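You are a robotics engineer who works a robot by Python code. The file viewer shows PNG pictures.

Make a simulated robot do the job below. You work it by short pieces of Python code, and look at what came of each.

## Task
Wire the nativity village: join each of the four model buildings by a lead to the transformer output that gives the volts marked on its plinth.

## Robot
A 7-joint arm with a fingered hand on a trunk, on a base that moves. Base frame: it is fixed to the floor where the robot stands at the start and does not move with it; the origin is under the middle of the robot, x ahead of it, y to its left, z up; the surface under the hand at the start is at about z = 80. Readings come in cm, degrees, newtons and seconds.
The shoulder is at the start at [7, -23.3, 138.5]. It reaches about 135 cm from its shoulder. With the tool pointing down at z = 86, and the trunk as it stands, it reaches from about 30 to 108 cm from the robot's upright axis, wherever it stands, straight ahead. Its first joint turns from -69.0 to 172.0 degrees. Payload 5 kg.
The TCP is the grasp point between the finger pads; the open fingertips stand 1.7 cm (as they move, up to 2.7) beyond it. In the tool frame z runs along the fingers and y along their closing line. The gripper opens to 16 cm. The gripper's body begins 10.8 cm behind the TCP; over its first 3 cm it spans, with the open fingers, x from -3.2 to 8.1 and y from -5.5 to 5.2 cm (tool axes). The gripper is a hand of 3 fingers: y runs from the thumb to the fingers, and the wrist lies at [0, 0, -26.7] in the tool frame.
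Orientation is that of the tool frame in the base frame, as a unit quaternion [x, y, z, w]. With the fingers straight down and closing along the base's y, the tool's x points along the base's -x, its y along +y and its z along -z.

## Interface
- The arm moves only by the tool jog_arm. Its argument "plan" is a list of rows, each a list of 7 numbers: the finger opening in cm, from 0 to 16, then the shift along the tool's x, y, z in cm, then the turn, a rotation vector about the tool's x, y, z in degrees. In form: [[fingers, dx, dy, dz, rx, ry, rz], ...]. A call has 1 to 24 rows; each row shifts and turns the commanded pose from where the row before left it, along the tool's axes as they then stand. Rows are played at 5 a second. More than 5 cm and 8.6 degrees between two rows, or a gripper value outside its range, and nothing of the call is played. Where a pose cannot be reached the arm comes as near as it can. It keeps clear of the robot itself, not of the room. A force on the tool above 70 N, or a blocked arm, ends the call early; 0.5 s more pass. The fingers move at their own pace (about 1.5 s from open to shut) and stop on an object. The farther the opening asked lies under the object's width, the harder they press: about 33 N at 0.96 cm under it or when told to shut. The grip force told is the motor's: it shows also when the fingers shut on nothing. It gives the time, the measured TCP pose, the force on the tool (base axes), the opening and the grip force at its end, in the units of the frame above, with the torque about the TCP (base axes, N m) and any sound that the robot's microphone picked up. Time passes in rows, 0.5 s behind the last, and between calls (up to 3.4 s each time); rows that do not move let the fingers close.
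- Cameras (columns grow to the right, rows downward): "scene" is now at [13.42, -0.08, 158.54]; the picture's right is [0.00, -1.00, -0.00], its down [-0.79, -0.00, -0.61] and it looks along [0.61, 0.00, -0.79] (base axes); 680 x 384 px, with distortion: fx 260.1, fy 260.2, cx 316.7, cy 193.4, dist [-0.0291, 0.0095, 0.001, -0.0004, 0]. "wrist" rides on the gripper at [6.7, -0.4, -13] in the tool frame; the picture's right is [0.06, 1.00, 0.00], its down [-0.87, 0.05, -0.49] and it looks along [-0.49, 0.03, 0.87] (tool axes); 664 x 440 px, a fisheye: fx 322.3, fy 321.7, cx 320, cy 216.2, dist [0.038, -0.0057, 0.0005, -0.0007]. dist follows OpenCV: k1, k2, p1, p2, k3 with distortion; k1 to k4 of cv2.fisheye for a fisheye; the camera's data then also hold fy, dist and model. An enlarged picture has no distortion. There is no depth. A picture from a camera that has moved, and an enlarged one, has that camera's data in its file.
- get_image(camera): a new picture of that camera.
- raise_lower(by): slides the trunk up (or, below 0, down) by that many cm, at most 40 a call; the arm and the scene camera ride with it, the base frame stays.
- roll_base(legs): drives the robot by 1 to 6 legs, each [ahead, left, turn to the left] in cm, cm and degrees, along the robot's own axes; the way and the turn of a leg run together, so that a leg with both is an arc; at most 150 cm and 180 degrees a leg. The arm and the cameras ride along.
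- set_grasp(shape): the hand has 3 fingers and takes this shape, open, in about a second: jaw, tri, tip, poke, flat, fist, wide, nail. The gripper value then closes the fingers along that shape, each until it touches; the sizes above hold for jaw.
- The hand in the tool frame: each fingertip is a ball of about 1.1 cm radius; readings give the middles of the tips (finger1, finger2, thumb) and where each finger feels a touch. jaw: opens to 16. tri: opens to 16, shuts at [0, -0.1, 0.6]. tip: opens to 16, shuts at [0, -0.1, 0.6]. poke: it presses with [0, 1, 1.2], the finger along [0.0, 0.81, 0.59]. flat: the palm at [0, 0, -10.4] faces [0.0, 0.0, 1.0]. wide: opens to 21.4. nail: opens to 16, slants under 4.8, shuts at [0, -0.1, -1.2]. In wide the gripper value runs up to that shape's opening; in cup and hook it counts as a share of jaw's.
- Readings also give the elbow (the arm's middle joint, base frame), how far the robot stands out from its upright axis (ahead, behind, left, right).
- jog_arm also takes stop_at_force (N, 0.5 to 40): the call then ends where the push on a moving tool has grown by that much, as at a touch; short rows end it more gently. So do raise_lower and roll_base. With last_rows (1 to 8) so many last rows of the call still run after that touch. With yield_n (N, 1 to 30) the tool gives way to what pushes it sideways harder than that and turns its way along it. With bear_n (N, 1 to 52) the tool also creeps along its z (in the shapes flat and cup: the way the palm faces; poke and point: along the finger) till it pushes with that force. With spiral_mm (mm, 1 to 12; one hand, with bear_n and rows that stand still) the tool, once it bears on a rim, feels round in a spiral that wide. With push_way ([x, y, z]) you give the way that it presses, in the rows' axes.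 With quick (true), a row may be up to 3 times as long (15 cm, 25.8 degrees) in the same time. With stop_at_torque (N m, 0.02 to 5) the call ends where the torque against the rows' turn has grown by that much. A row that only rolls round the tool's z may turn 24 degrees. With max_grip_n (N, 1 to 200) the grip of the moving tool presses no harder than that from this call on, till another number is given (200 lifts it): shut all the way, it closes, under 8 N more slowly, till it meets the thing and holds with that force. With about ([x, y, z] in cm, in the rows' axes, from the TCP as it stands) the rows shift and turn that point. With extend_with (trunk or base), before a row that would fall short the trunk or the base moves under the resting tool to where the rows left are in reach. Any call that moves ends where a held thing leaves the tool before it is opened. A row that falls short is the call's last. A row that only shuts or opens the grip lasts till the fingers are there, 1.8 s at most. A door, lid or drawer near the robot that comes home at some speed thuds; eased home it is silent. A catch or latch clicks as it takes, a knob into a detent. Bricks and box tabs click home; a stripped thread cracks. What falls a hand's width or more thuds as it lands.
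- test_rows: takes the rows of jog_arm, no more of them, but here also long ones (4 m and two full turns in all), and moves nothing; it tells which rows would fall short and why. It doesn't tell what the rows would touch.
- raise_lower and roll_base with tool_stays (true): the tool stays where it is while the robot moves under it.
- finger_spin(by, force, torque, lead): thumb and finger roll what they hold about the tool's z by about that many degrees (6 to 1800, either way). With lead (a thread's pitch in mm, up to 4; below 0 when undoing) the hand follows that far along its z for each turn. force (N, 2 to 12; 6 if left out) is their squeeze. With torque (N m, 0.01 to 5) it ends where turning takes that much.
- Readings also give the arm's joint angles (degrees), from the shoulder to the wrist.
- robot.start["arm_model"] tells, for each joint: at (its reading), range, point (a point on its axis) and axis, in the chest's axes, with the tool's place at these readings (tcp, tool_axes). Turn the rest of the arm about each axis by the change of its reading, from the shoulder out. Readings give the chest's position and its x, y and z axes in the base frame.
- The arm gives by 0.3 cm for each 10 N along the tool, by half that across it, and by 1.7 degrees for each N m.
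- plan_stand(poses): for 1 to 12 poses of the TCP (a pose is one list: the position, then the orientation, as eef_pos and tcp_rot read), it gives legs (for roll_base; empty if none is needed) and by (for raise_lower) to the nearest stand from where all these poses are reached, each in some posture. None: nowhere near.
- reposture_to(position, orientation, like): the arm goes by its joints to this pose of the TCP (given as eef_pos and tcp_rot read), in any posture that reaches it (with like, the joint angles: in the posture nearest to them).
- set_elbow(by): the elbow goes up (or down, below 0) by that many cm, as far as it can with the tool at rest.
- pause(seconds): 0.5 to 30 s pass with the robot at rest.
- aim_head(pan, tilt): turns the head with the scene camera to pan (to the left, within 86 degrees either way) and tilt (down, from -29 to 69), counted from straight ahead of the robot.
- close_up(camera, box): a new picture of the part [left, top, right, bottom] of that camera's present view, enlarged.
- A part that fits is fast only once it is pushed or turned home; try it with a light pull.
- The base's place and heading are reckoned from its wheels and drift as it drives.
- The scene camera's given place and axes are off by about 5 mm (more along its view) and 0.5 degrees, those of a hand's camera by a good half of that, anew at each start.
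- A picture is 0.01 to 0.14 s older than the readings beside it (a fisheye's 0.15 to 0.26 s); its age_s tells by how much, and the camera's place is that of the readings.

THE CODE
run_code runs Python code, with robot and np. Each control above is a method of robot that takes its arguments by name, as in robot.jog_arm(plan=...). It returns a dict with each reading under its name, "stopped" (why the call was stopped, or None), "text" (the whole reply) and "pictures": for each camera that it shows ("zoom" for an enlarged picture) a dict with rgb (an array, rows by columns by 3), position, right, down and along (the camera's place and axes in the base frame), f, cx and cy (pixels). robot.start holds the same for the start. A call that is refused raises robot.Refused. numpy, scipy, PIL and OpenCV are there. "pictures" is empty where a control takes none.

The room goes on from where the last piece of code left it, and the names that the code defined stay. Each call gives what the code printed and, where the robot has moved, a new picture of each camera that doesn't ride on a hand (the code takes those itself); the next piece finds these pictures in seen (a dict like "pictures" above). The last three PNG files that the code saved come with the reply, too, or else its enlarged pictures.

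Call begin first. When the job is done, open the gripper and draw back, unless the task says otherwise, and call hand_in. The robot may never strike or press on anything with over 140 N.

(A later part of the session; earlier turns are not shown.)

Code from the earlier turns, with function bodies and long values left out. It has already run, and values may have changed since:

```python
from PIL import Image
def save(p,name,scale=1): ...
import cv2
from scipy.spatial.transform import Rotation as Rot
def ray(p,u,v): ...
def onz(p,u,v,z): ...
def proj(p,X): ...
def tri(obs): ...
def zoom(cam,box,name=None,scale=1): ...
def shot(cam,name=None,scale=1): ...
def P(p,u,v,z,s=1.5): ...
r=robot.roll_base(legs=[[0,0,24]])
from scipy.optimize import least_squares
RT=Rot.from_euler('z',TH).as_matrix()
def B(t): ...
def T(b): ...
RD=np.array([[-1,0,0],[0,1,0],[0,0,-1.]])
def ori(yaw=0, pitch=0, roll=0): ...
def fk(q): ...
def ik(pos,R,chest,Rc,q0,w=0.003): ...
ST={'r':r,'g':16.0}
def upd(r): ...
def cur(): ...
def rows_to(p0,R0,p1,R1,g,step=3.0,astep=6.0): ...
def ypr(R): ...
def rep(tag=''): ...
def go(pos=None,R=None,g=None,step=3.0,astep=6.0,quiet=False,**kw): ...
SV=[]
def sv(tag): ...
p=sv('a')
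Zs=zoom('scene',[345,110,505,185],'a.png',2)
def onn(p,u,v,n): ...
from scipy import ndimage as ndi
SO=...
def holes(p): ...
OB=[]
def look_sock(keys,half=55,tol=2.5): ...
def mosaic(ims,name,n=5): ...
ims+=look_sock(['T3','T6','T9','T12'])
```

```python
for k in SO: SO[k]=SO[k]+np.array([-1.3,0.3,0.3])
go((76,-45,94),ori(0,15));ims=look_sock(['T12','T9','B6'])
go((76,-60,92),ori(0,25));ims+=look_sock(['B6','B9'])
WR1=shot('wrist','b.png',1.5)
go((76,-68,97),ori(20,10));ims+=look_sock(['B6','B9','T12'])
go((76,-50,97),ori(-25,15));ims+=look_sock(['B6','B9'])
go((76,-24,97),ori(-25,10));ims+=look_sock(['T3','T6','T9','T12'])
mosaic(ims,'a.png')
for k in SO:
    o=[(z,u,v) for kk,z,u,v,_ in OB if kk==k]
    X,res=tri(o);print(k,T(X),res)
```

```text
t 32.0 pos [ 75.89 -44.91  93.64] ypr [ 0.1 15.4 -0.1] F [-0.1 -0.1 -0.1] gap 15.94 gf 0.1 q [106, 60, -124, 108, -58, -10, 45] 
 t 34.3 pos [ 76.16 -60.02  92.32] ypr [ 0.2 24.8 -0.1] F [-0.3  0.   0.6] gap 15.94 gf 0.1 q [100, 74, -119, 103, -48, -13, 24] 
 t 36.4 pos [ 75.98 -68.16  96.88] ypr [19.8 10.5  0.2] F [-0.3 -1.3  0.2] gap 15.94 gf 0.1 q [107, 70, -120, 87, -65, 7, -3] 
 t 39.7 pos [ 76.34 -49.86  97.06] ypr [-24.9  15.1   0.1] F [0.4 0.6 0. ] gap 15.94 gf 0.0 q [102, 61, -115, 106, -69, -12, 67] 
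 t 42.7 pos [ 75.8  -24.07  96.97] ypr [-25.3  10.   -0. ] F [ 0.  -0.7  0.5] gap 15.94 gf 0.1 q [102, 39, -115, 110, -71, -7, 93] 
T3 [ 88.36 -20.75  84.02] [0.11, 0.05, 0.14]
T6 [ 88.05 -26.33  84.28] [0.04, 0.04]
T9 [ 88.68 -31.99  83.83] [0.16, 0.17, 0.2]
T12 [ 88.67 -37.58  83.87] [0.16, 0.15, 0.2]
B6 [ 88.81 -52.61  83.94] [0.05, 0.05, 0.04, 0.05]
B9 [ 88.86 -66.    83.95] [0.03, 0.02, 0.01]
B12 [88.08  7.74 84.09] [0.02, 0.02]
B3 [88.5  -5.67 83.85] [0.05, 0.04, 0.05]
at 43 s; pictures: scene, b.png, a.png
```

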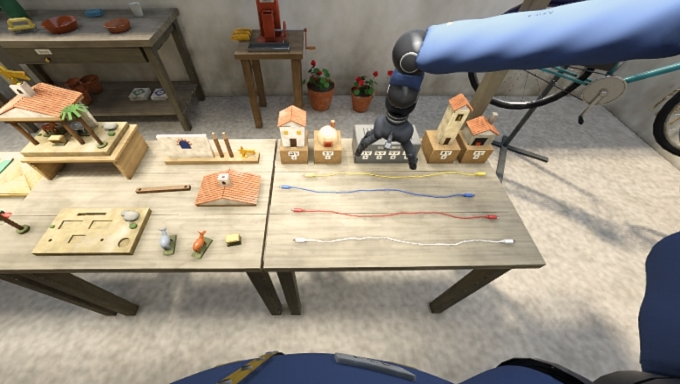

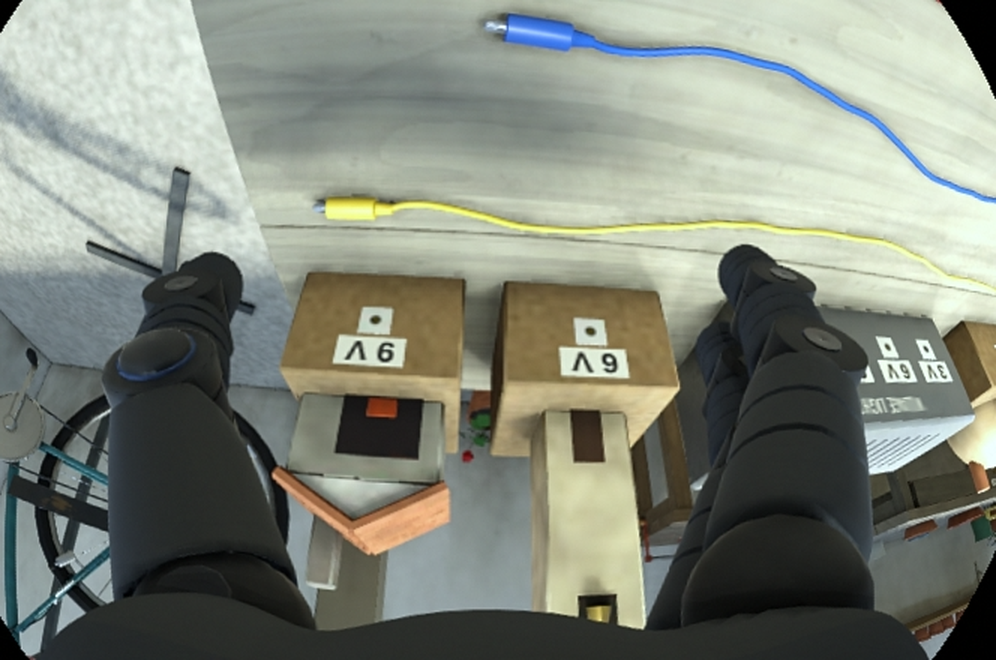

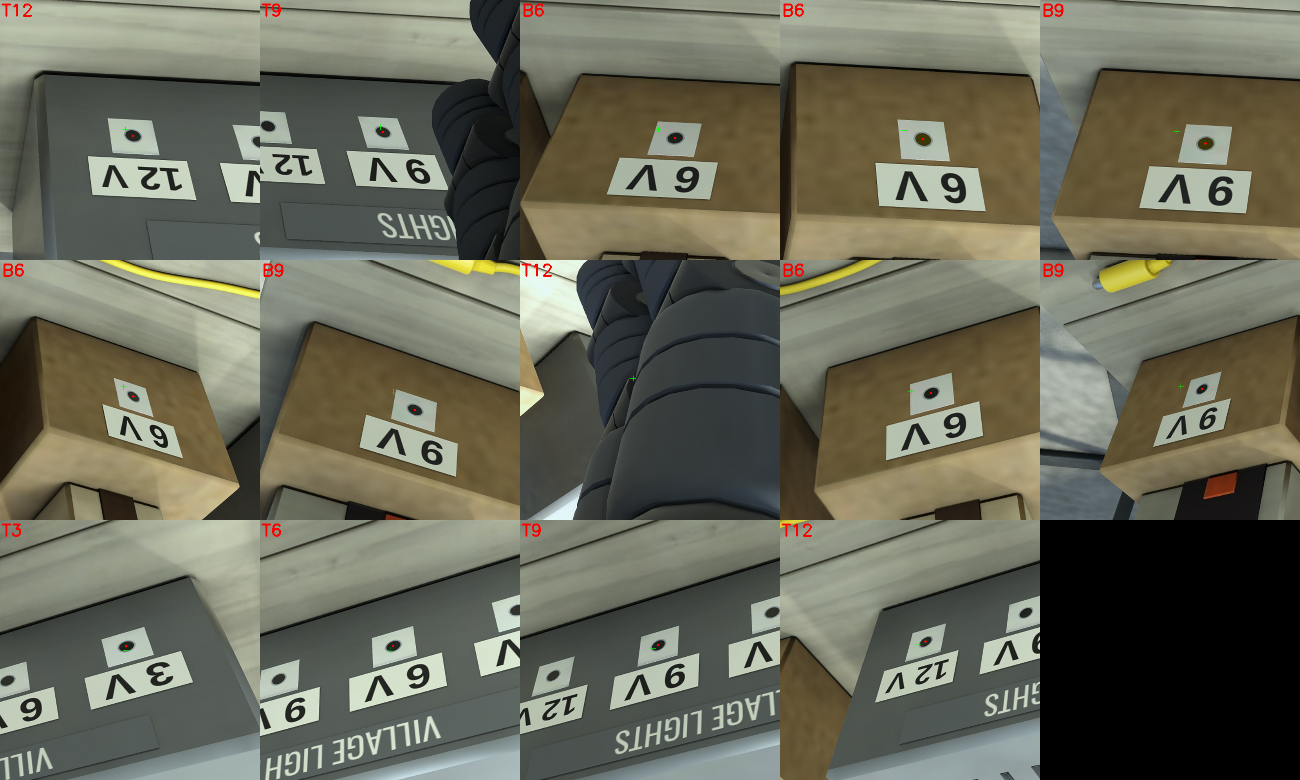

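```python
print('stable peak',[T(x) if i==0 else x for i,x in enumerate(tri([(WR1,368/1.5,553/1.5),(Zs,1232/2,226/2)]))])
print('stable wall corner',[T(x) if i==0 else x for i,x in enumerate(tri([(WR1,445/1.5,402/1.5),(Zs,1043/2,362/2)]))])
print('tower wall corner',[T(x) if i==0 else x for i,x in enumerate(tri([(WR1,625/1.5,413/1.5),(Zs,795/2,355/2)]))])
print('plinth top corner',[T(x) if i==0 else x for i,x in enumerate(tri([(WR1,678/1.5,386/1.5),(Zs,750/2,405/2)]))])
print('plinth bottom corner',[T(x) if i==0 else x for i,x in enumerate(tri([(WR1,658/1.5,292/1.5),(Zs,698/2,518/2)]))])
go((64,0,100),ori(90,0),g=1.3)
upd(robot.pause(seconds=1))
s=shot('scene');u,v=proj(s,cur()[0]+[0,0,14])
ZH=zoom('scene',[u-80,v-50,u+80,v+50])
im=np.ascontiguousarray(ZH['rgb']).copy();im=cv2.resize(im,None,fx=2,fy=2,interpolation=cv2.INTER_CUBIC)
p,R=cur()
for x,c in ((-2.6,(255,0,0)),(-3.5,(0,255,0)),(-4.5,(255,255,0))):
    a=proj(ZH,p+R@[x,0,1])*2;b=proj(ZH,p+R@[x,0,-30])*2
    cv2.line(im,tuple(a.astype(int).tolist()),tuple(b.astype(int).tolist()),c,1)
Image.fromarray(im).save('a.png')
ZL=zoom('scene',[265,95,365,185],'b.png',2)
```

```text
stable peak [array([ 89.17, -64.84,  98.05]), [0.34, 0.34]]
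stable wall corner [array([ 90.63, -61.55,  88.8 ]), [0.39, 0.39]]
tower wall corner [array([ 91.5 , -50.2 ,  88.61]), [0.35, 0.35]]
plinth top corner [array([ 88.78, -47.53,  88.02]), [0.29, 0.29]]
plinth bottom corner [array([ 88.51, -47.52,  80.81]), [0.23, 0.23]]
 t 48.4 pos [63.99  0.11 99.78] ypr [90.1 -0.4  0.2] F [ 0.3 -0.  -0.2] gap 1.21 gf 0.1 q [107, 18, -115, 115, -67, 7, 4]
at 49 s; pictures: scene, a.png, b.png
```

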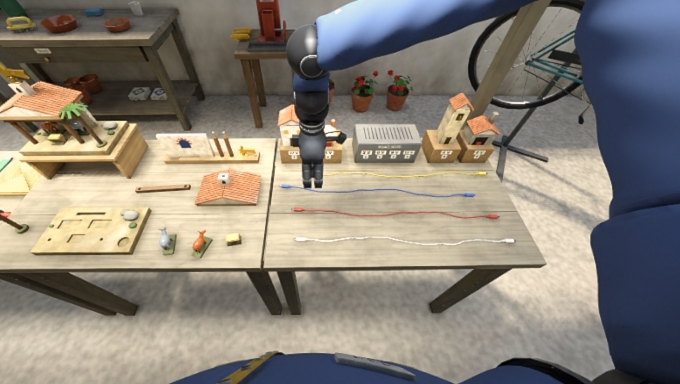

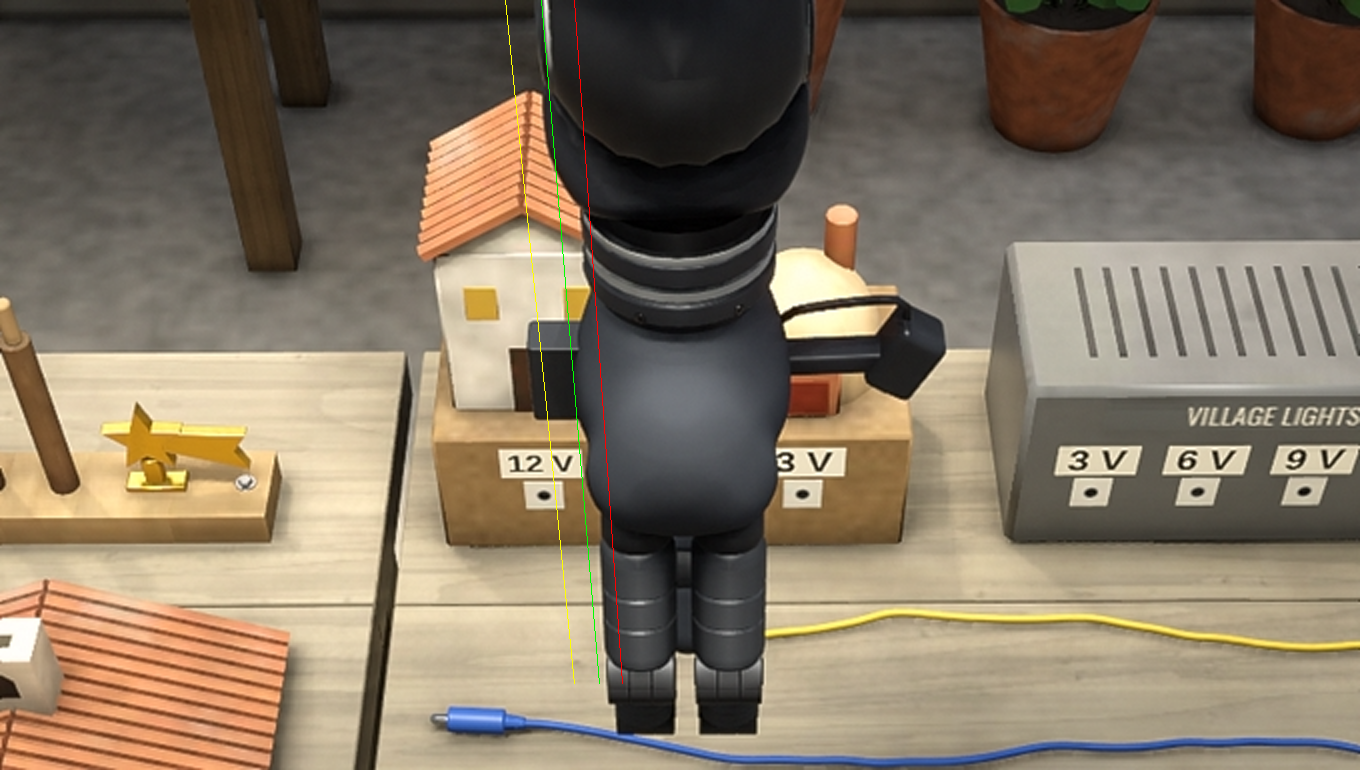

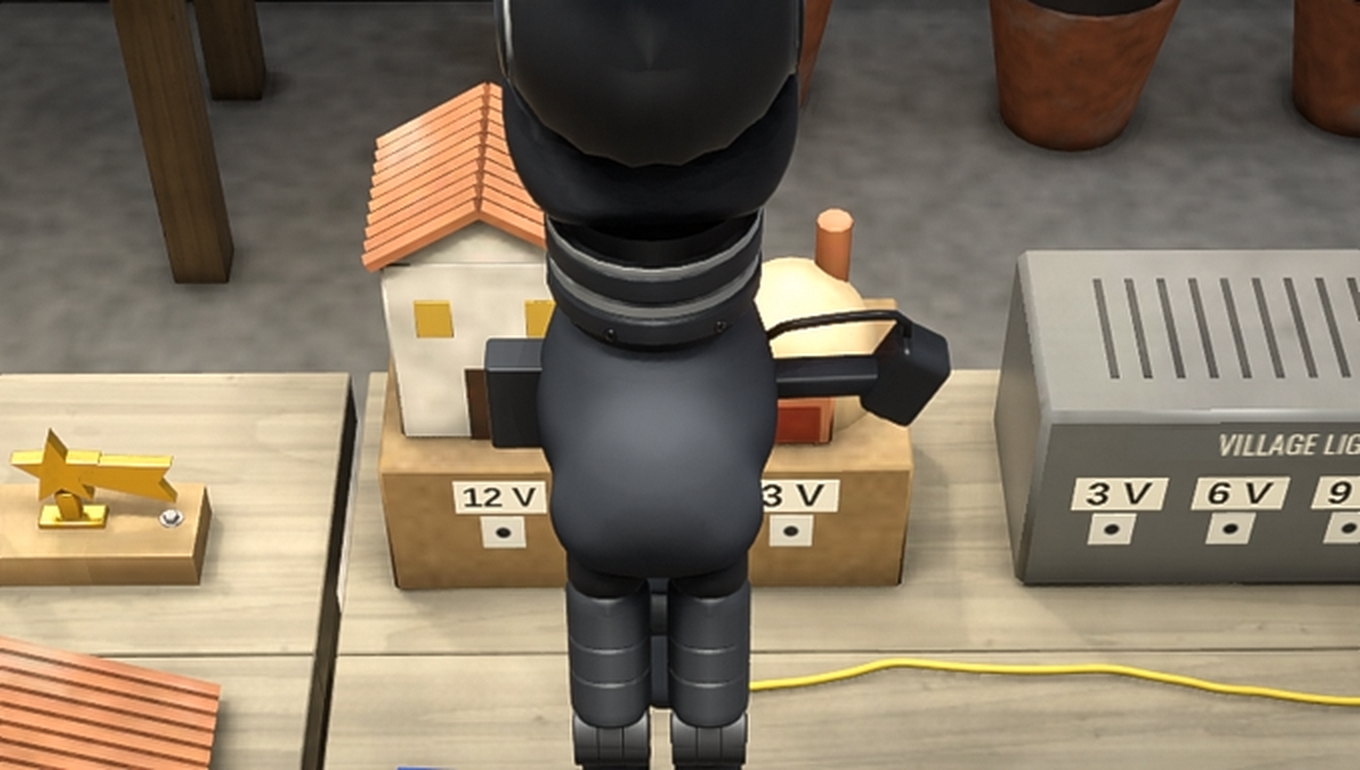

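```python
go((60,0,104),ori(0,-10),g=2.6)
def grid_view(name):
    upd(robot.pause(seconds=0.6))
    s=shot('scene');p,R=cur();u,v=proj(s,p+R@[0,0,-5])
    Z=zoom('scene',[u-53,v-30,u+53,v+30])
    im=cv2.resize(np.ascontiguousarray(Z['rgb']),None,fx=2,fy=2,interpolation=cv2.INTER_CUBIC)
    for y in range(-10,11,2):
        for z in range(-14,3,2):
            a=proj(Z,p+R@[0.7,y,z])*2
            cv2.circle(im,tuple(a.astype(int).tolist()),3 if (y==0 or z==0) else 2,(255,0,0) if (y==0 or z==0) else (0,255,0),-1)
    Image.fromarray(im).save(name)
grid_view('a.png')
upd(robot.set_grasp(shape='nail'));go(g=2.6);print(ST['r']['fingertips'])
grid_view('b.png')
```

```text
 t 53.1 pos [ 59.95  -0.01 104.28] ypr [ 0.1 -9.6 -0.1] F [-0.1  0.   0.3] gap 2.55 gf 0.1 q [108, 20, -112, 115, -69, 19, 93] 
 t 57.5 pos [ 59.94  -0.03 104.29] ypr [ 0.2 -9.7  0.2] F [-0.  0. -0.] gap 2.63 gf 0.1 q [108, 20, -112, 115, -69, 19, 93] 
[[1.52, 2.23, -1.25], [-1.5, 2.24, -1.23], [0.0, -2.52, -1.43]]
at 58 s; pictures: scene, a.png, b.png
```

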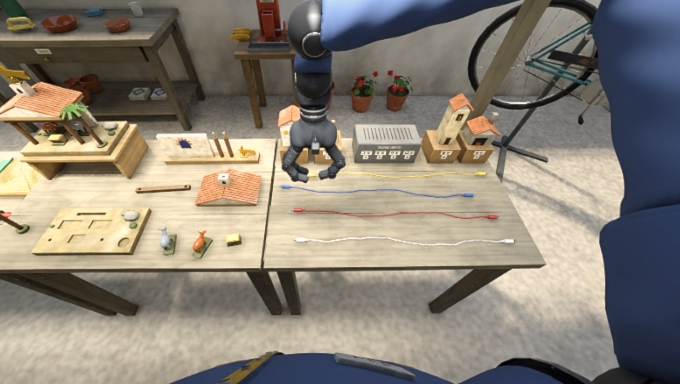

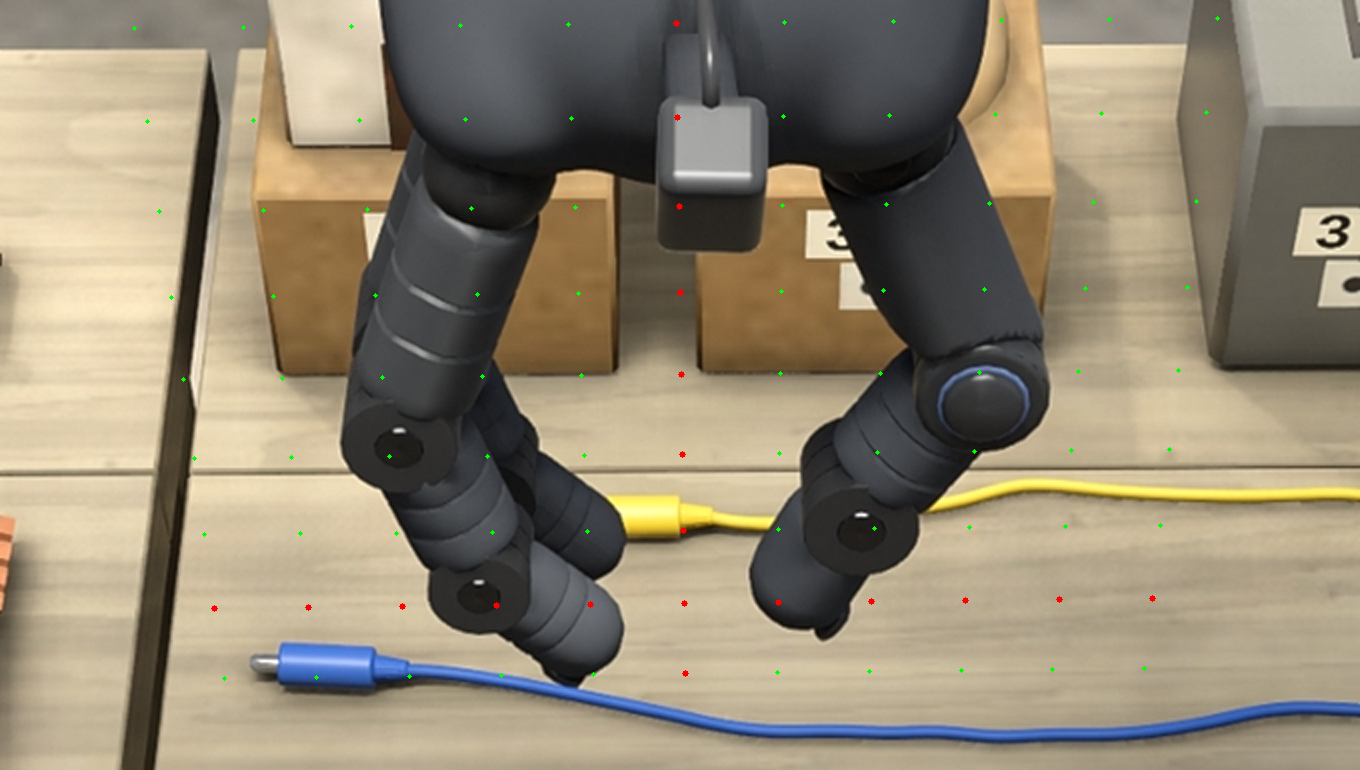

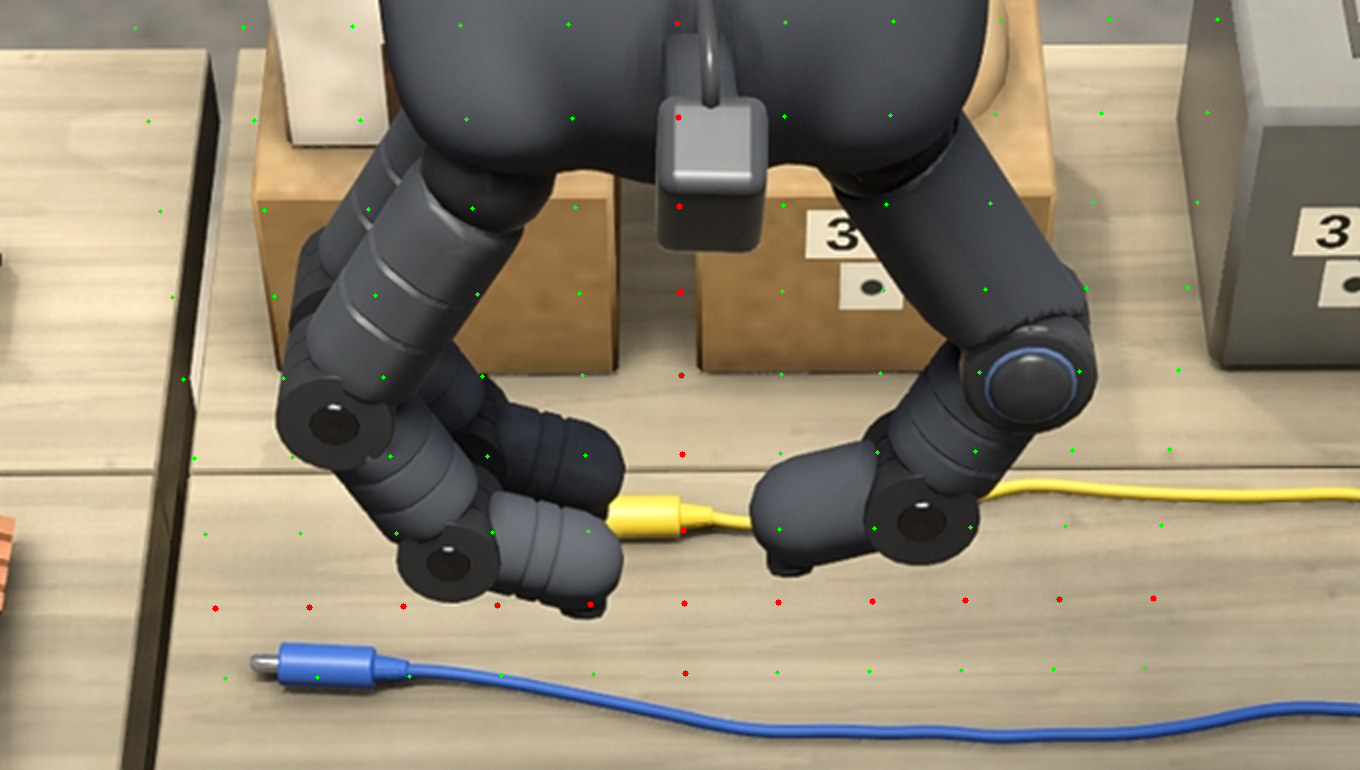

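```python
def projN(p,X):
    X=np.asarray(X,float)-np.array(p['position'])
    c=np.stack([X@p['right'],X@p['down'],X@p['along']],-1)
    x=c[...,0]/c[...,2];y=c[...,1]/c[...,2]
    f=p['f'];fy=p.get('fy',f)
    if p.get('dist') is not None and len(p['dist']):
        d=p['dist'];r=np.hypot(x,y)+1e-12
        if p.get('model')=='fisheye':
            th=np.arctan2(np.hypot(c[...,0],c[...,1]),c[...,2]);s=th*(1+d[0]*th**2+d[1]*th**4+d[2]*th**6+d[3]*th**8)/(np.hypot(c[...,0],c[...,1])+1e-12)
            x,y=c[...,0]*s,c[...,1]*s
        else:
            s=1+d[0]*r**2+d[1]*r**4;x,y=x*s+2*d[2]*x*y+d[3]*(r*r+2*x*x),y*s+d[2]*(r*r+2*y*y)+2*d[3]*x*y
    return np.stack([f*x+p['cx'],fy*y+p['cy']],-1)
def rect(p,org,eu,ev,ur,vr,ppc=100,grid=1.0):
    # picture on the plane org+u*eu+v*ev ; u runs ur[0]->ur[1] to the right, v runs vr[0]->vr[1] downward
    W=int(abs(ur[1]-ur[0])*ppc);H=int(abs(vr[1]-vr[0])*ppc)
    U,V=np.meshgrid(np.linspace(ur[0],ur[1],W,endpoint=False),np.linspace(vr[0],vr[1],H,endpoint=False))
    X=np.array(org)+U[...,None]*np.array(eu)+V[...,None]*np.array(ev)
    m=projN(p,X).astype(np.float32)
    im=cv2.remap(np.ascontiguousarray(p['rgb']),m[...,0],m[...,1],cv2.INTER_CUBIC)
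    if grid:
        ov=im.copy()
        for u in np.arange(np.ceil(min(ur)/grid)*grid,max(ur),grid):
            x=int(round((u-ur[0])/(ur[1]-ur[0])*W));cv2.line(ov,(x,0),(x,H),(255,0,255),1);cv2.putText(im,'%g'%u,(x+2,14),0,0.5,(255,0,255),1);cv2.putText(ov,'%g'%u,(x+2,14),0,0.5,(255,0,255),1)
        for v in np.arange(np.ceil(min(vr)/grid)*grid,max(vr),grid):
            y=int(round((v-vr[0])/(vr[1]-vr[0])*H));cv2.line(ov,(0,y),(W,y),(255,0,255),1);cv2.putText(im,'%g'%v,(2,y-3),0,0.5,(255,0,255),1);cv2.putText(ov,'%g'%v,(2,y-3),0,0.5,(255,0,255),1)
        im=cv2.addWeighted(im,0.55,ov,0.45,0)
    return im
def zoom_at(cam,X,rad):
    w=shot(cam);u,v=proj(w,X);d=np.linalg.norm(X-w['position']);h=max(rad/d*w['f'],20)
    H,W=w['rgb'].shape[:2]
    return zoom(cam,[max(0,u-h),max(0,v-h),min(W,u+h),min(H,v+h)])
ZT=80.0
def topview(c,rad=4,cam='wrist',z=None,ppc=100,grid=1.0):
    z=ZT+0.62 if z is None else z
    c=np.round(np.array(c[:2],float))
    Z=zoom_at(cam,B([c[0],c[1],z]),rad*1.25)
    ST['Z']=Z
    return rect(Z,[0,0,z],B([0,1,0]),B([1,0,0]),(c[1]+rad,c[1]-rad),(c[0]+rad,c[0]-rad),ppc,grid)
def out(name,*ims):
    h=max(i.shape[0] for i in ims)
    Image.fromarray(np.hstack([np.pad(i,((0,h-i.shape[0]),(0,4),(0,0))) for i in ims])).save(name)
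upd(robot.set_grasp(shape='jaw'))
go((70,8,88),ori(90,0),g=2.6)
go((70,8,83.5))
go((70,8,80.5),step=0.3,stop_at_force=3)
upd(robot.pause(seconds=0.5));rep();print(ST['r']['text'])
go((70,8,87))
go((76,10,87),g=6)
upd(robot.pause(seconds=0.5))
out('a.png',topview((76,10)))
shot('wrist','b.png',1.5)
```

```text
t 62.6 pos [70.04  8.08 87.98] ypr [90.3  0.1  0.2] F [0.8 0.5 0.1] gap 2.61 gf 0.0 q [104, 4, -128, 99, -52, 8, 2] 
 t 63.5 pos [69.97  8.01 83.36] ypr [90.1 -0.   0.3] F [0.2 0.2 0.6] gap 2.61 gf 0.1 q [100, 3, -130, 96, -50, 6, 1] 
 t 65.5 pos [70.1   8.08 81.89] ypr [90.1 -0.1  0.1] F [ 0.1 -0.2  1.3] gap 2.66 gf 0.0 q [98, 4, -128, 96, -52, 4, -1] STOP:stopped in row 7: the force on the tool changed by as much as was asked; the commanded pose now lies on the row's line, as far along as the tool got
 t 66.0 pos [70.1   8.08 81.89] ypr [90.1 -0.1  0.1] F [-0.3 -0.2  0.8] gap 2.66 gf 0.1 q [98, 4, -128, 96, -52, 4, -1] 
t: 66.0
eef_pos: [60.75, 35.89, 81.89]
tcp_rot: [0.839, -0.544, 0.0, 0.001]
contact_force: [-0.6, 0.8, 1.1]
mean force: [-0.19, -0.28, 0.78]
wrist_torque: [-0.04, -0.01, 0.01]
finger_gap: 2.66
grasp_force: 0.1
shape: jaw
fingertips: [[1.49, 2.35, 0.58], [-1.47, 2.27, 0.68], [0.09, -2.56, 0.51]]
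touch: [[1.7, 2.24, 1.9], -, -]
joint angles: [98.0, 4.2, -127.7, 95.6, -52.5, 4.4, -0.6]
elbow: [67.34, 2.33, 144.14]
trunk travel left (down, up): [-77.3, 16.7]
robot x, y, heading: [0.18, 0.17, 23.4]
stands out: [77.8, 28.0, 28.0, 32.9]
chest position: [0.73, 0.07, 138.27]
chest axes: [[0.9185, 0.3954, -0.0051], [-0.3954, 0.9185, 0.0016], [0.0053, 0.0005, 1.0]]
head pan, tilt: [0.1, 52.1]
 t 67.6 pos [69.79  7.97 87.13] ypr [90.1 -0.1  0.1] F [-0.1  0.7 -0.3] gap 2.61 gf 0.1 q [102, 6, -125, 99, -55, 6, 1] 
 t 68.6 pos [76.14 10.1  86.77] ypr [90.1 -0.   0.3] F [-0.8 -0.3 -0.2] gap 5.94 gf 0.1 q [100, 2, -126, 88, -55, 11, -5]
at 69 s; pictures: scene, a.png, b.png
```

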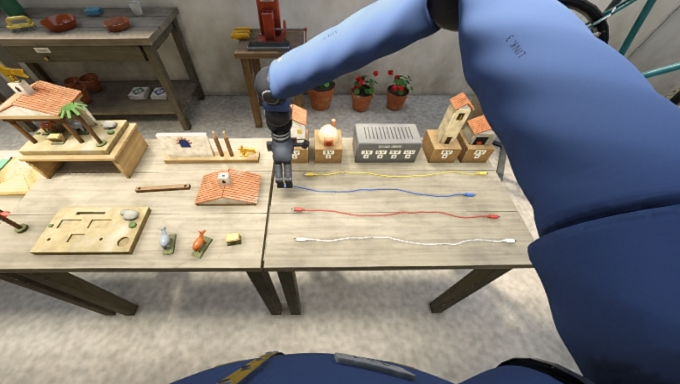

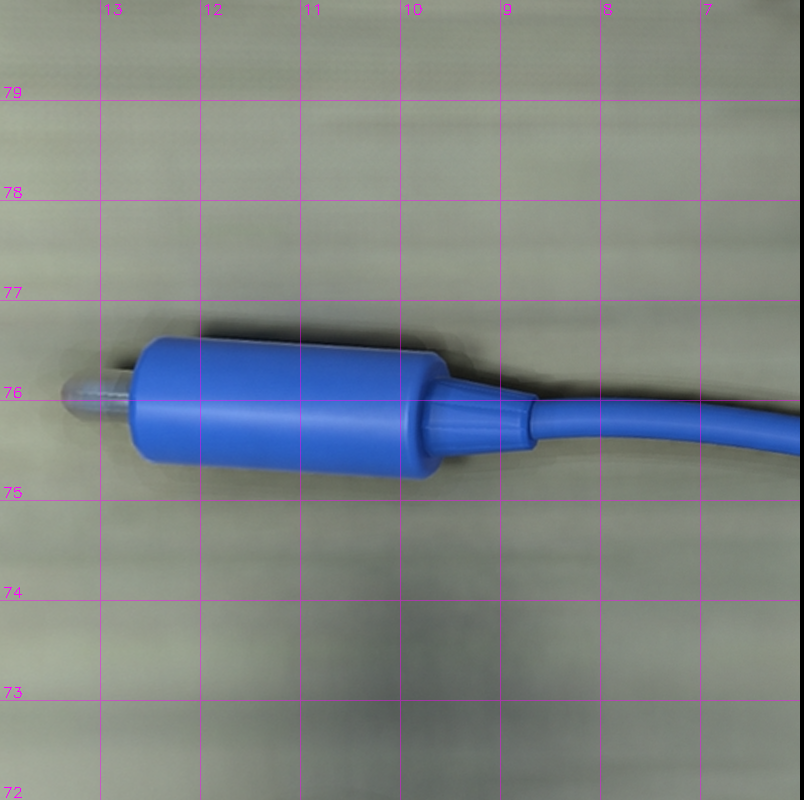

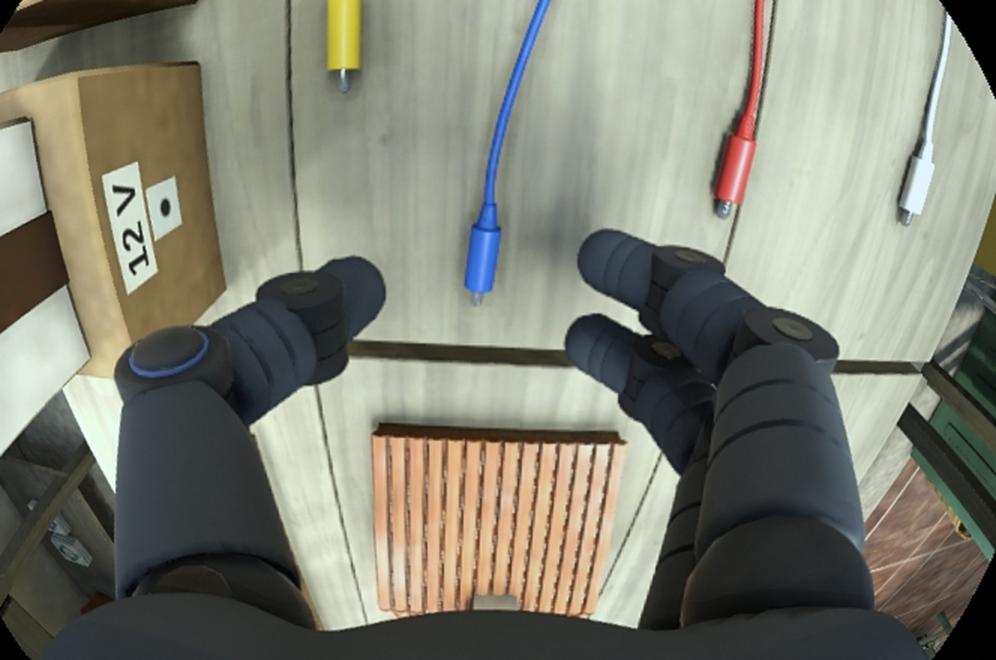

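```python
for k in SO:
    X,res=tri([(z,u,v) for kk,z,u,v,_ in OB if kk==k]);SO[k]=T(X)
ims=look_sock(['B12','B3'],tol=1.5)
go((74,-5,92),ori(90,0),g=9);ims+=look_sock(['B3','B12'],tol=1.5)
go((75,-23,90),ori(75,10),g=9);ims+=look_sock(['T3','T6','T9'],tol=1.5)
go((78,-29,90),ori(30,15),g=9);ims+=look_sock(['T3','T6','T9','T12'],tol=1.5)
go((80,-29,88),ori(0,10),g=16);ims+=look_sock(['T3','T6','T9','T12'],tol=1.5)
go((78,-29,90),ori(-30,15),g=9);ims+=look_sock(['T3','T6','T9','T12'],tol=1.5)
go((74,-33,90),ori(-90,0),g=9);ims+=look_sock(['T3','T6','T9','T12'],tol=1.5)
go((74,-60,90),ori(-90,0),g=9);ims+=look_sock(['B6','B9'],tol=1.5)
mosaic(ims,'a.png',6);print(len(OB))
```

```text
t 71.4 pos [74.15 -4.98 91.96] ypr [90.1 -0.1  0.1] F [ 0.5 -0.6  0.6] gap 8.95 gf 0.0 q [108, 17, -129, 102, -54, 10, -8] 
 t 73.9 pos [ 75.14 -22.99  89.95] ypr [75.1 10.4  0.2] F [0.3 0.2 0.3] gap 8.96 gf 0.1 q [102, 41, -125, 105, -52, 5, -14] 
 t 76.7 pos [ 77.72 -29.21  89.87] ypr [30.  15.3 -0.2] F [-0.7 -0.7  0.2] gap 8.96 gf 0.0 q [99, 49, -120, 107, -52, -8, 24] 
 t 78.8 pos [ 80.02 -29.09  88.05] ypr [-0.5  9.9  0.2] F [0.5 0.3 0.1] gap 15.97 gf 0.2 q [94, 43, -116, 100, -61, -10, 56] 
 t 81.0 pos [ 78.1  -28.8   89.97] ypr [-30.4  15.3   0. ] F [-0.4 -0.4 -0.8] gap 8.97 gf 6.7 q [94, 41, -114, 105, -69, -18, 93] 
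 t 84.3 pos [ 73.96 -33.08  90.04] ypr [-90.1  -0.    0. ] F [-0.6  0.7 -0.3] gap 9.06 gf 0.0 q [89, 48, -106, 101, -74, -4, 142] 
 t 87.2 pos [ 74.03 -60.19  90.32] ypr [-89.9   0.1  -0.1] F [-0.8  0.7  0.2] gap 9.06 gf 0.1 q [90, 63, -107, 88, -73, 0, 114] 
39
at 88 s; pictures: scene, a.png
```

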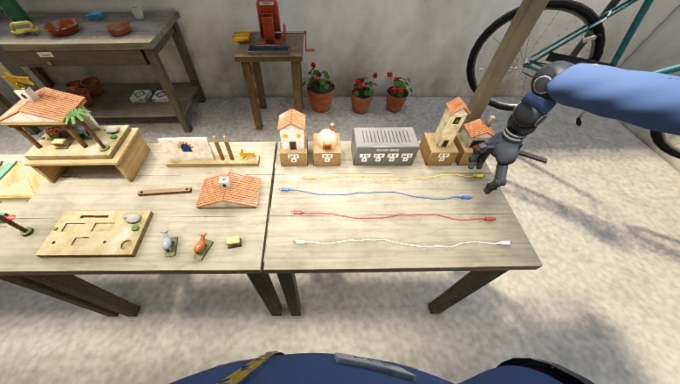

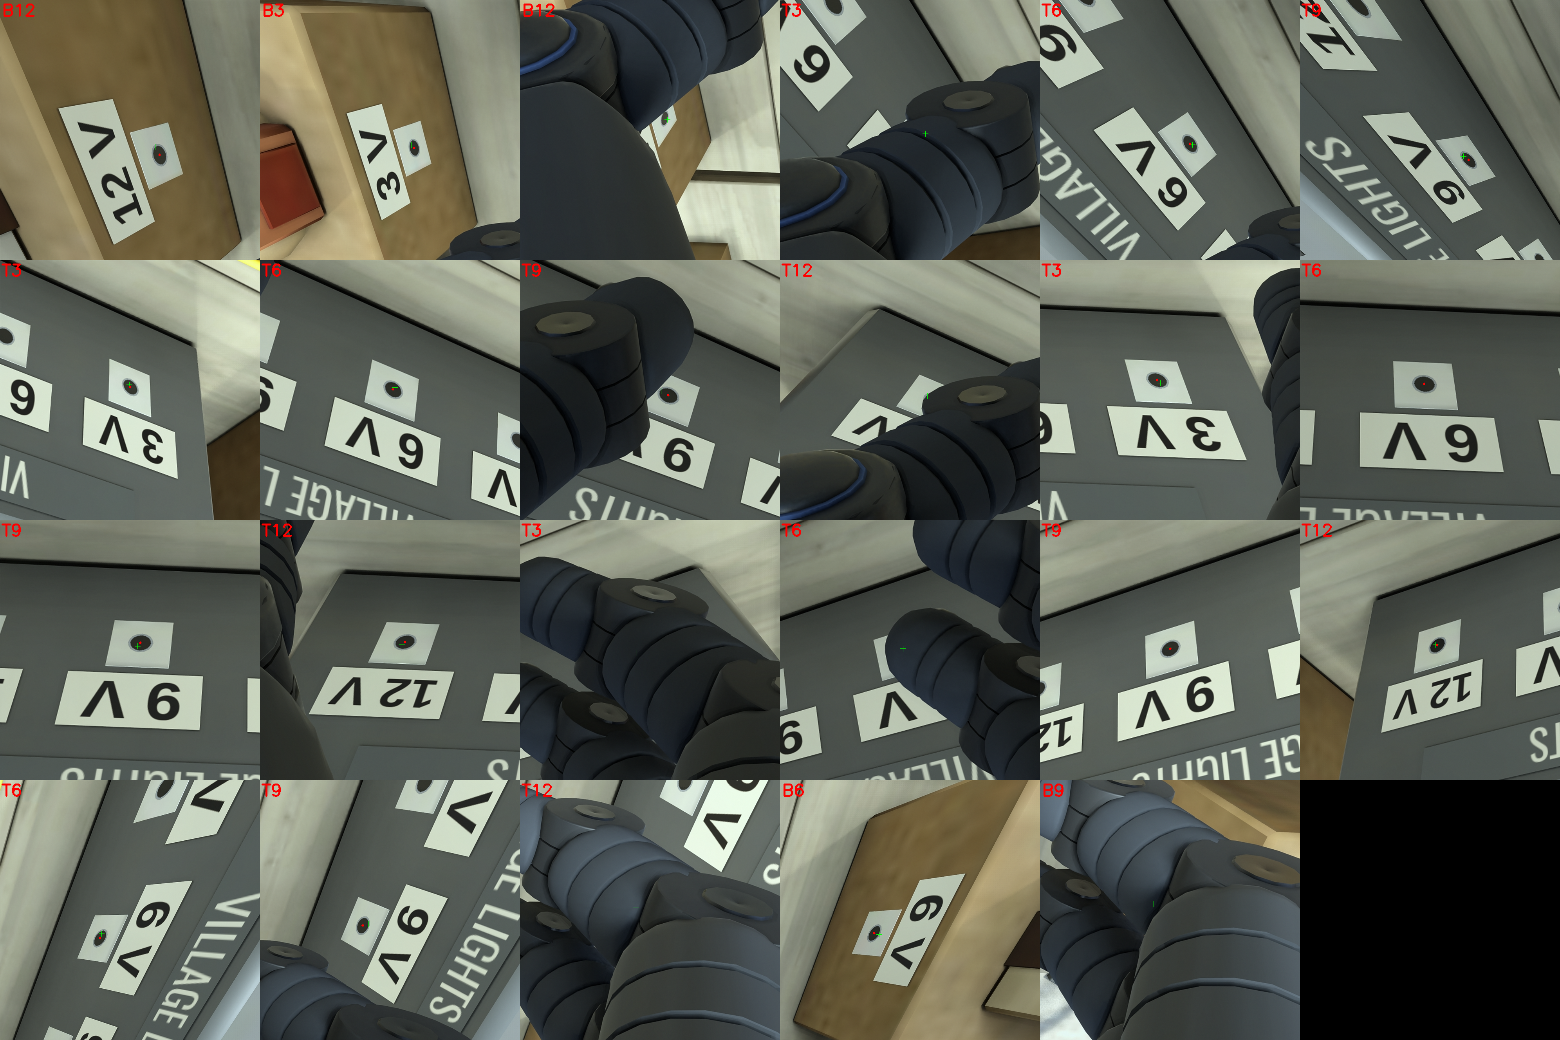

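```python
KEYS=list(SO)
def corr(p,pose,c):
    P0,R0=pose;dR=R0@Rot.from_rotvec(np.radians(c[3:6])).as_matrix()@R0.T
    q=dict(p);q['position']=np.array(p['position'])+R0@c[:3]
    for a in('right','down','along'): q[a]=dR@np.array(p[a])
    return q
poses=[];idx=[]
for o in OB:
    key=tuple(np.round(o[4][0],2))
    if key not in poses: poses.append(key)
    idx.append(poses.index(key))
def unpack(x):
    c=x[:6];n0,sl,z0=x[6:9];ls=x[9:17]
    S={k:np.array([n0+sl*(ls[i]+30)+(x[17] if k[0]=='T' else 0),ls[i],z0]) for i,k in enumerate(KEYS)}
    return c,S,x[18:].reshape(-1,6)
def res(x):
    c,S,d=unpack(x);o=[]
    for (k,z,u,v,pose),i in zip(OB,idx):
        q=corr(z,pose,c);dR=Rot.from_rotvec(np.radians(d[i,3:])).as_matrix()
        oo,dd=ray(q,u,v);oo=pose[0]+dR@(oo-pose[0])+d[i,:3];dd=dR@dd
        e=B(S[k])-oo;o+=list((e-dd*(e@dd))/0.025)
    return np.r_[o,c[:3]/0.3,c[3:]/0.3,(d[:,:3]/0.12).ravel(),(d[:,3:]/0.15).ravel(),x[17]/0.1]
x0=np.r_[np.zeros(6),88.6,0,84,[SO[k][1] for k in KEYS],0,np.zeros(6*len(poses))]
s=least_squares(res,x0)
CAL,S_,d=unpack(s.x)
cov=np.linalg.inv(s.jac.T@s.jac);print('cal',CAL,np.sqrt(np.diag(cov))[:9]);print(S_);print('slope deg',np.degrees(s.x[7]));print(d);print(np.sqrt(np.mean(s.fun[:3*len(OB)]**2))*0.025)
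```

```text
cal [ 0.12 -0.05 -0.11 -0.2   0.03 -0.21] [0.08 0.09 0.21 0.15 0.17 0.12 0.07 0.   0.22]
{'T3': array([ 88.45, -20.63,  83.89]), 'T6': array([ 88.5 , -26.23,  83.89]), 'T9': array([ 88.54, -31.82,  83.89]), 'T12': array([ 88.59, -37.41,  83.89]), 'B6': array([ 88.72, -52.45,  83.89]), 'B9': array([ 88.83, -65.92,  83.89]), 'B12': array([88.23,  7.93, 83.89]), 'B3': array([88.34, -5.55, 83.89])}
slope deg -0.47102847121382974
[[-0.02  0.    0.02  0.   -0.    0.  ]
 [ 0.02 -0.    0.01  0.01 -0.01 -0.01]
 [-0.02 -0.02 -0.02 -0.03  0.01  0.02]
 [ 0.02 -0.06 -0.03  0.01  0.02 -0.04]
 [-0.1   0.08 -0.05 -0.02  0.03  0.1 ]
 [-0.   -0.01 -0.03 -0.02  0.01  0.01]
 [-0.    0.    0.03  0.01 -0.01  0.02]
 [-0.01 -0.03 -0.02  0.01  0.02 -0.03]
 [ 0.11  0.07  0.04  0.04 -0.05  0.03]
 [ 0.06 -0.06 -0.   -0.   -0.   -0.02]
 [-0.06  0.04 -0.01  0.01  0.02  0.02]
 [-0.03  0.06  0.04  0.02 -0.01  0.02]
 [ 0.04 -0.1  -0.03 -0.01  0.01 -0.05]
 [ 0.05  0.04  0.08  0.05 -0.   -0.02]
 [-0.04 -0.04 -0.04 -0.01  0.02 -0.01]
 [-0.04  0.07  0.    0.01  0.01  0.04]
 [ 0.04 -0.06  0.01 -0.01 -0.01 -0.03]]
0.00251634592446556
at 88 s; pictures: none, as the robot has not moved
```

```python
SO={k:v.copy() for k,v in S_.items()}
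def zoom(cam,box,name=None,scale=1):
    r=robot.close_up(camera=cam,box=[int(b) for b in box]);p=r['pictures']['zoom']
    if cam=='wrist': p=corr(p,cur(),CAL)
    if name: save(p,name,scale)
    return p
def shot(cam,name=None,scale=1):
    r=robot.get_image(camera=cam);p=r['pictures'][cam]
    if cam=='wrist': p=corr(p,cur(),CAL)
    if name: save(p,name,scale)
    return p
def settle(t=0.6): return upd(robot.pause(seconds=t))
go((72,-58,87),ori(-90,0),g=6);settle()
a=topview((71,-58))
go((76,-66,88),ori(-90,0),g=4);settle()
b=topview((82,-66))
out('a.png',a,b)
shot('wrist','b.png',1.5);
```

```text
t 88.7 pos [ 72.13 -57.92  86.82] ypr [-89.9   0.3  -0.2] F [-0.2  0.4 -0.2] gap 6.23 gf 11.2 q [87, 63, -106, 91, -71, -2, 117] 
 t 90.5 pos [ 76.02 -65.62  87.92] ypr [-89.8  -0.2  -0.1] F [-0.1  0.   0.2] gap 3.77 gf 0.0 q [89, 62, -106, 79, -73, 2, 106]
at 91 s; pictures: scene, a.png, b.png
```

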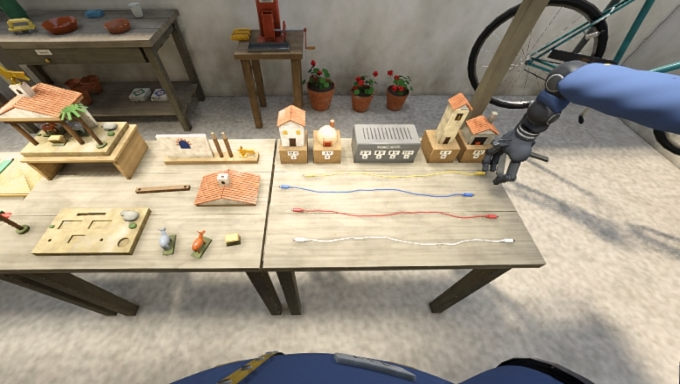

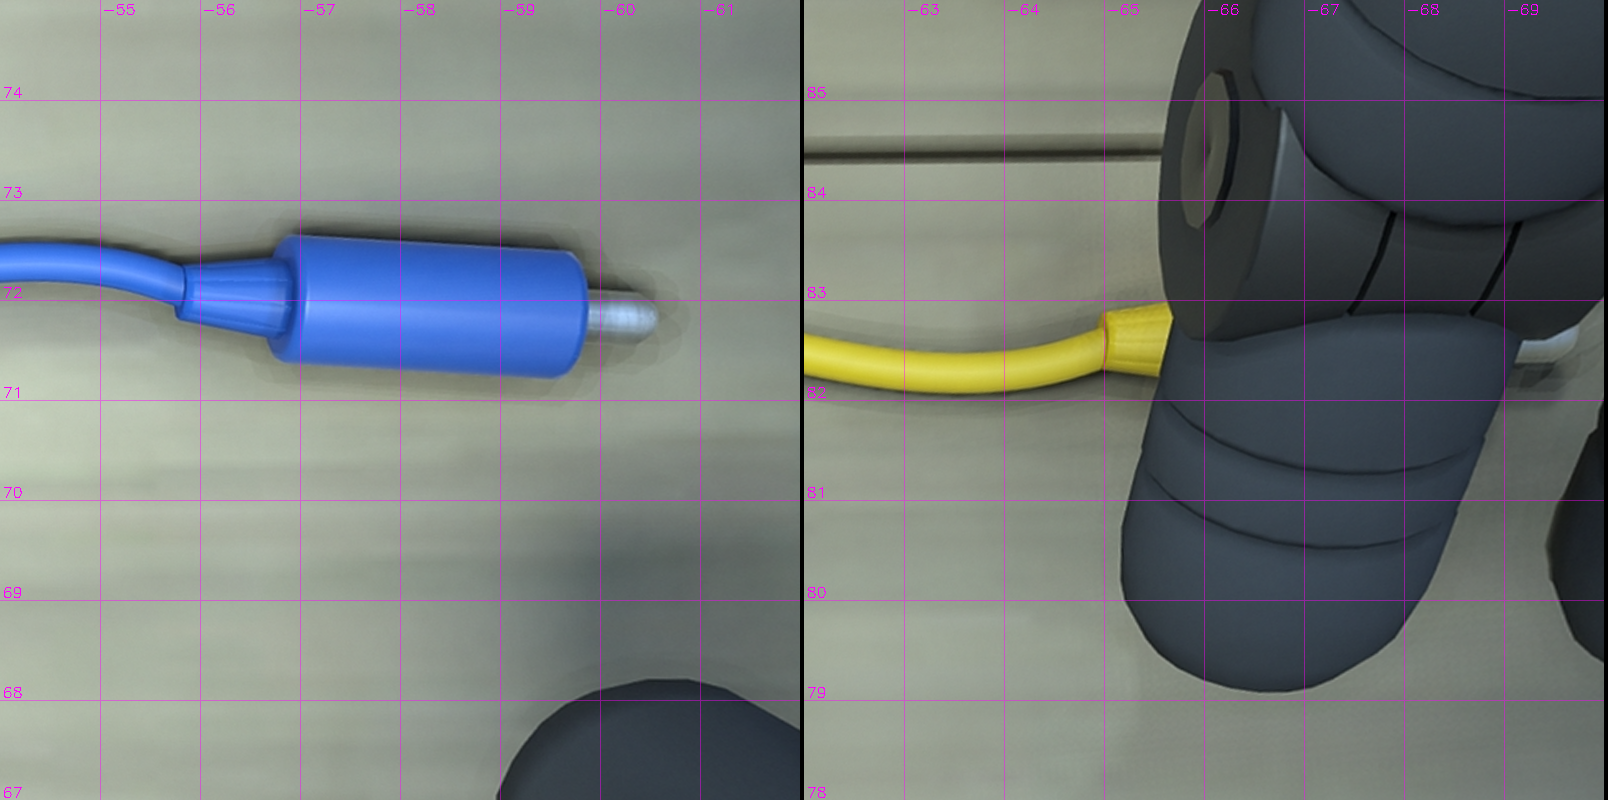

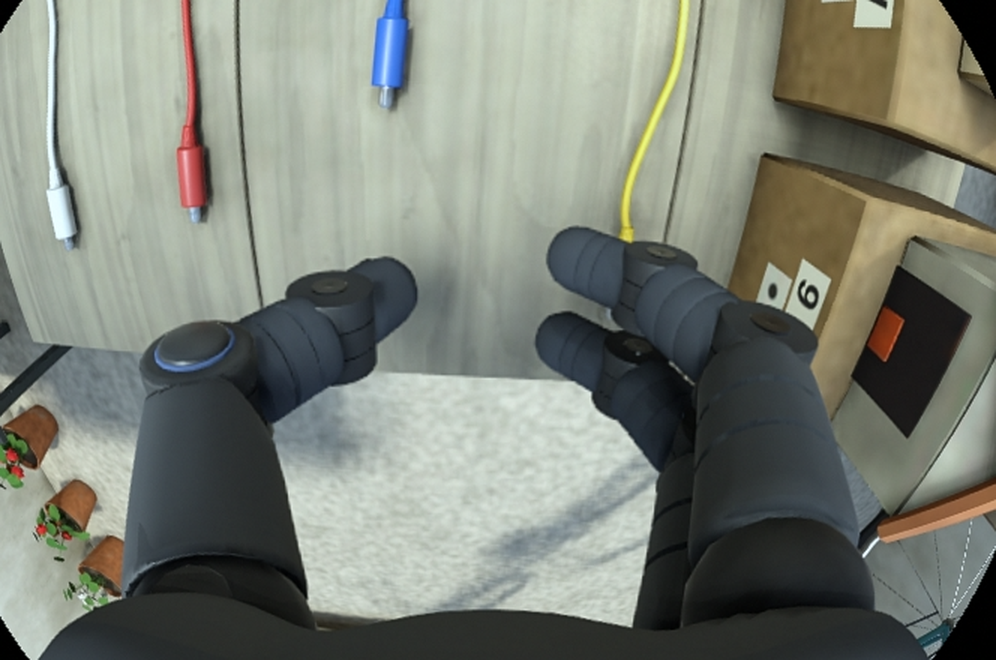

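```python
def hd(y): return np.array([np.cos(np.radians(y)),np.sin(np.radians(y)),0])
def fine(pos,R,tol=0.12,n=2):
    for i in range(n):
        go(pos,R,quiet=True,step=1.0)
        if np.linalg.norm(T(cur()[0])-np.array(pos))<tol: break
def handview(z=1.0,ppc=100):
    p,R=cur()
    Z=zoom_at('wrist',p+R@[0,0,z],4.5);ST['Z']=Z
    return rect(Z,p+R@[0,0,z],R[:,1],R[:,0],(3.5,-3.5),(-5,4),ppc)
def sceneview(rad=6,X=None):
    Z=zoom_at('scene',cur()[0] if X is None else B(X),rad);ST['Zs']=Z
    return np.ascontiguousarray(Z['rgb'])
def tips():
    r=ST['r'];print('tips',r['fingertips'],'touch',r.get('touch'),'gap',r['finger_gap'],'gf',r['grasp_force'])
sh=np.array([71.85,-59.65,0]);yw=-93.1
c=sh-2.5*hd(yw)
go((c[0],c[1],85),ori(yw),g=2.8)
fine((c[0],c[1],82.8),ori(yw));rep()
go((c[0],c[1],81.2),step=0.25,stop_at_force=2)
settle();rep();tips()
a=handview(z=cur()[0][2]-80.63)
ST['g']=0.3
upd(robot.jog_arm(plan=[[0.3,0,0,0,0,0,0]]*4,max_grip_n=12));rep();tips()
b=handview(z=cur()[0][2]-80.63)
out('a.png',a,b)
```

```text
t 92.7 pos [ 72.1  -57.31  85.01] ypr [-93.5  -0.1   0.2] F [-0.1  0.8  1.2] gap 2.8 gf 0.1 q [88, 63, -107, 92, -70, -2, 121] 
 t 94.4 pos [ 71.79 -57.24  82.65] ypr [-93.1  -0.2   0. ] F [-0.7  0.1  0.7] gap 2.8 gf 0.0 q [86, 63, -107, 91, -69, -2, 120] 
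 t 96.1 pos [ 72.01 -57.32  81.83] ypr [-93.1  -0.1   0.2] F [-0.1 -0.5  0.4] gap 2.83 gf 0.0 q [85, 63, -107, 90, -68, -3, 120] STOP:stopped in row 6: the force on the tool changed by as much as was asked; the commanded pose now lies on the row's line, as far along as the tool got
 t 96.7 pos [ 72.   -57.31  81.83] ypr [-93.1  -0.1   0.2] F [-0.1  0.2  0.4] gap 2.83 gf 0.1 q [85, 63, -107, 90, -68, -3, 120] 
tips [[1.52, 2.36, 0.57], [-1.51, 2.47, 0.7], [0.0, -2.58, 0.56]] touch None gap 2.83 gf 0.1
 t 98.4 pos [ 71.91 -57.27  81.99] ypr [-93.1  -0.2   0. ] F [0.1 0.  1.2] gap 0.11 gf 5.5 q [85, 63, -107, 90, -68, -3, 120] 
tips [[1.46, 1.13, 0.57], [-1.44, 1.14, 0.7], [0.01, -1.47, 0.53]] touch [[1.31, 0.36, 1.24], [-1.45, 0.38, 0.98], [-0.1, -0.63, 1.07]] gap 0.11 gf 5.5
at 99 s; pictures: scene, a.png
```

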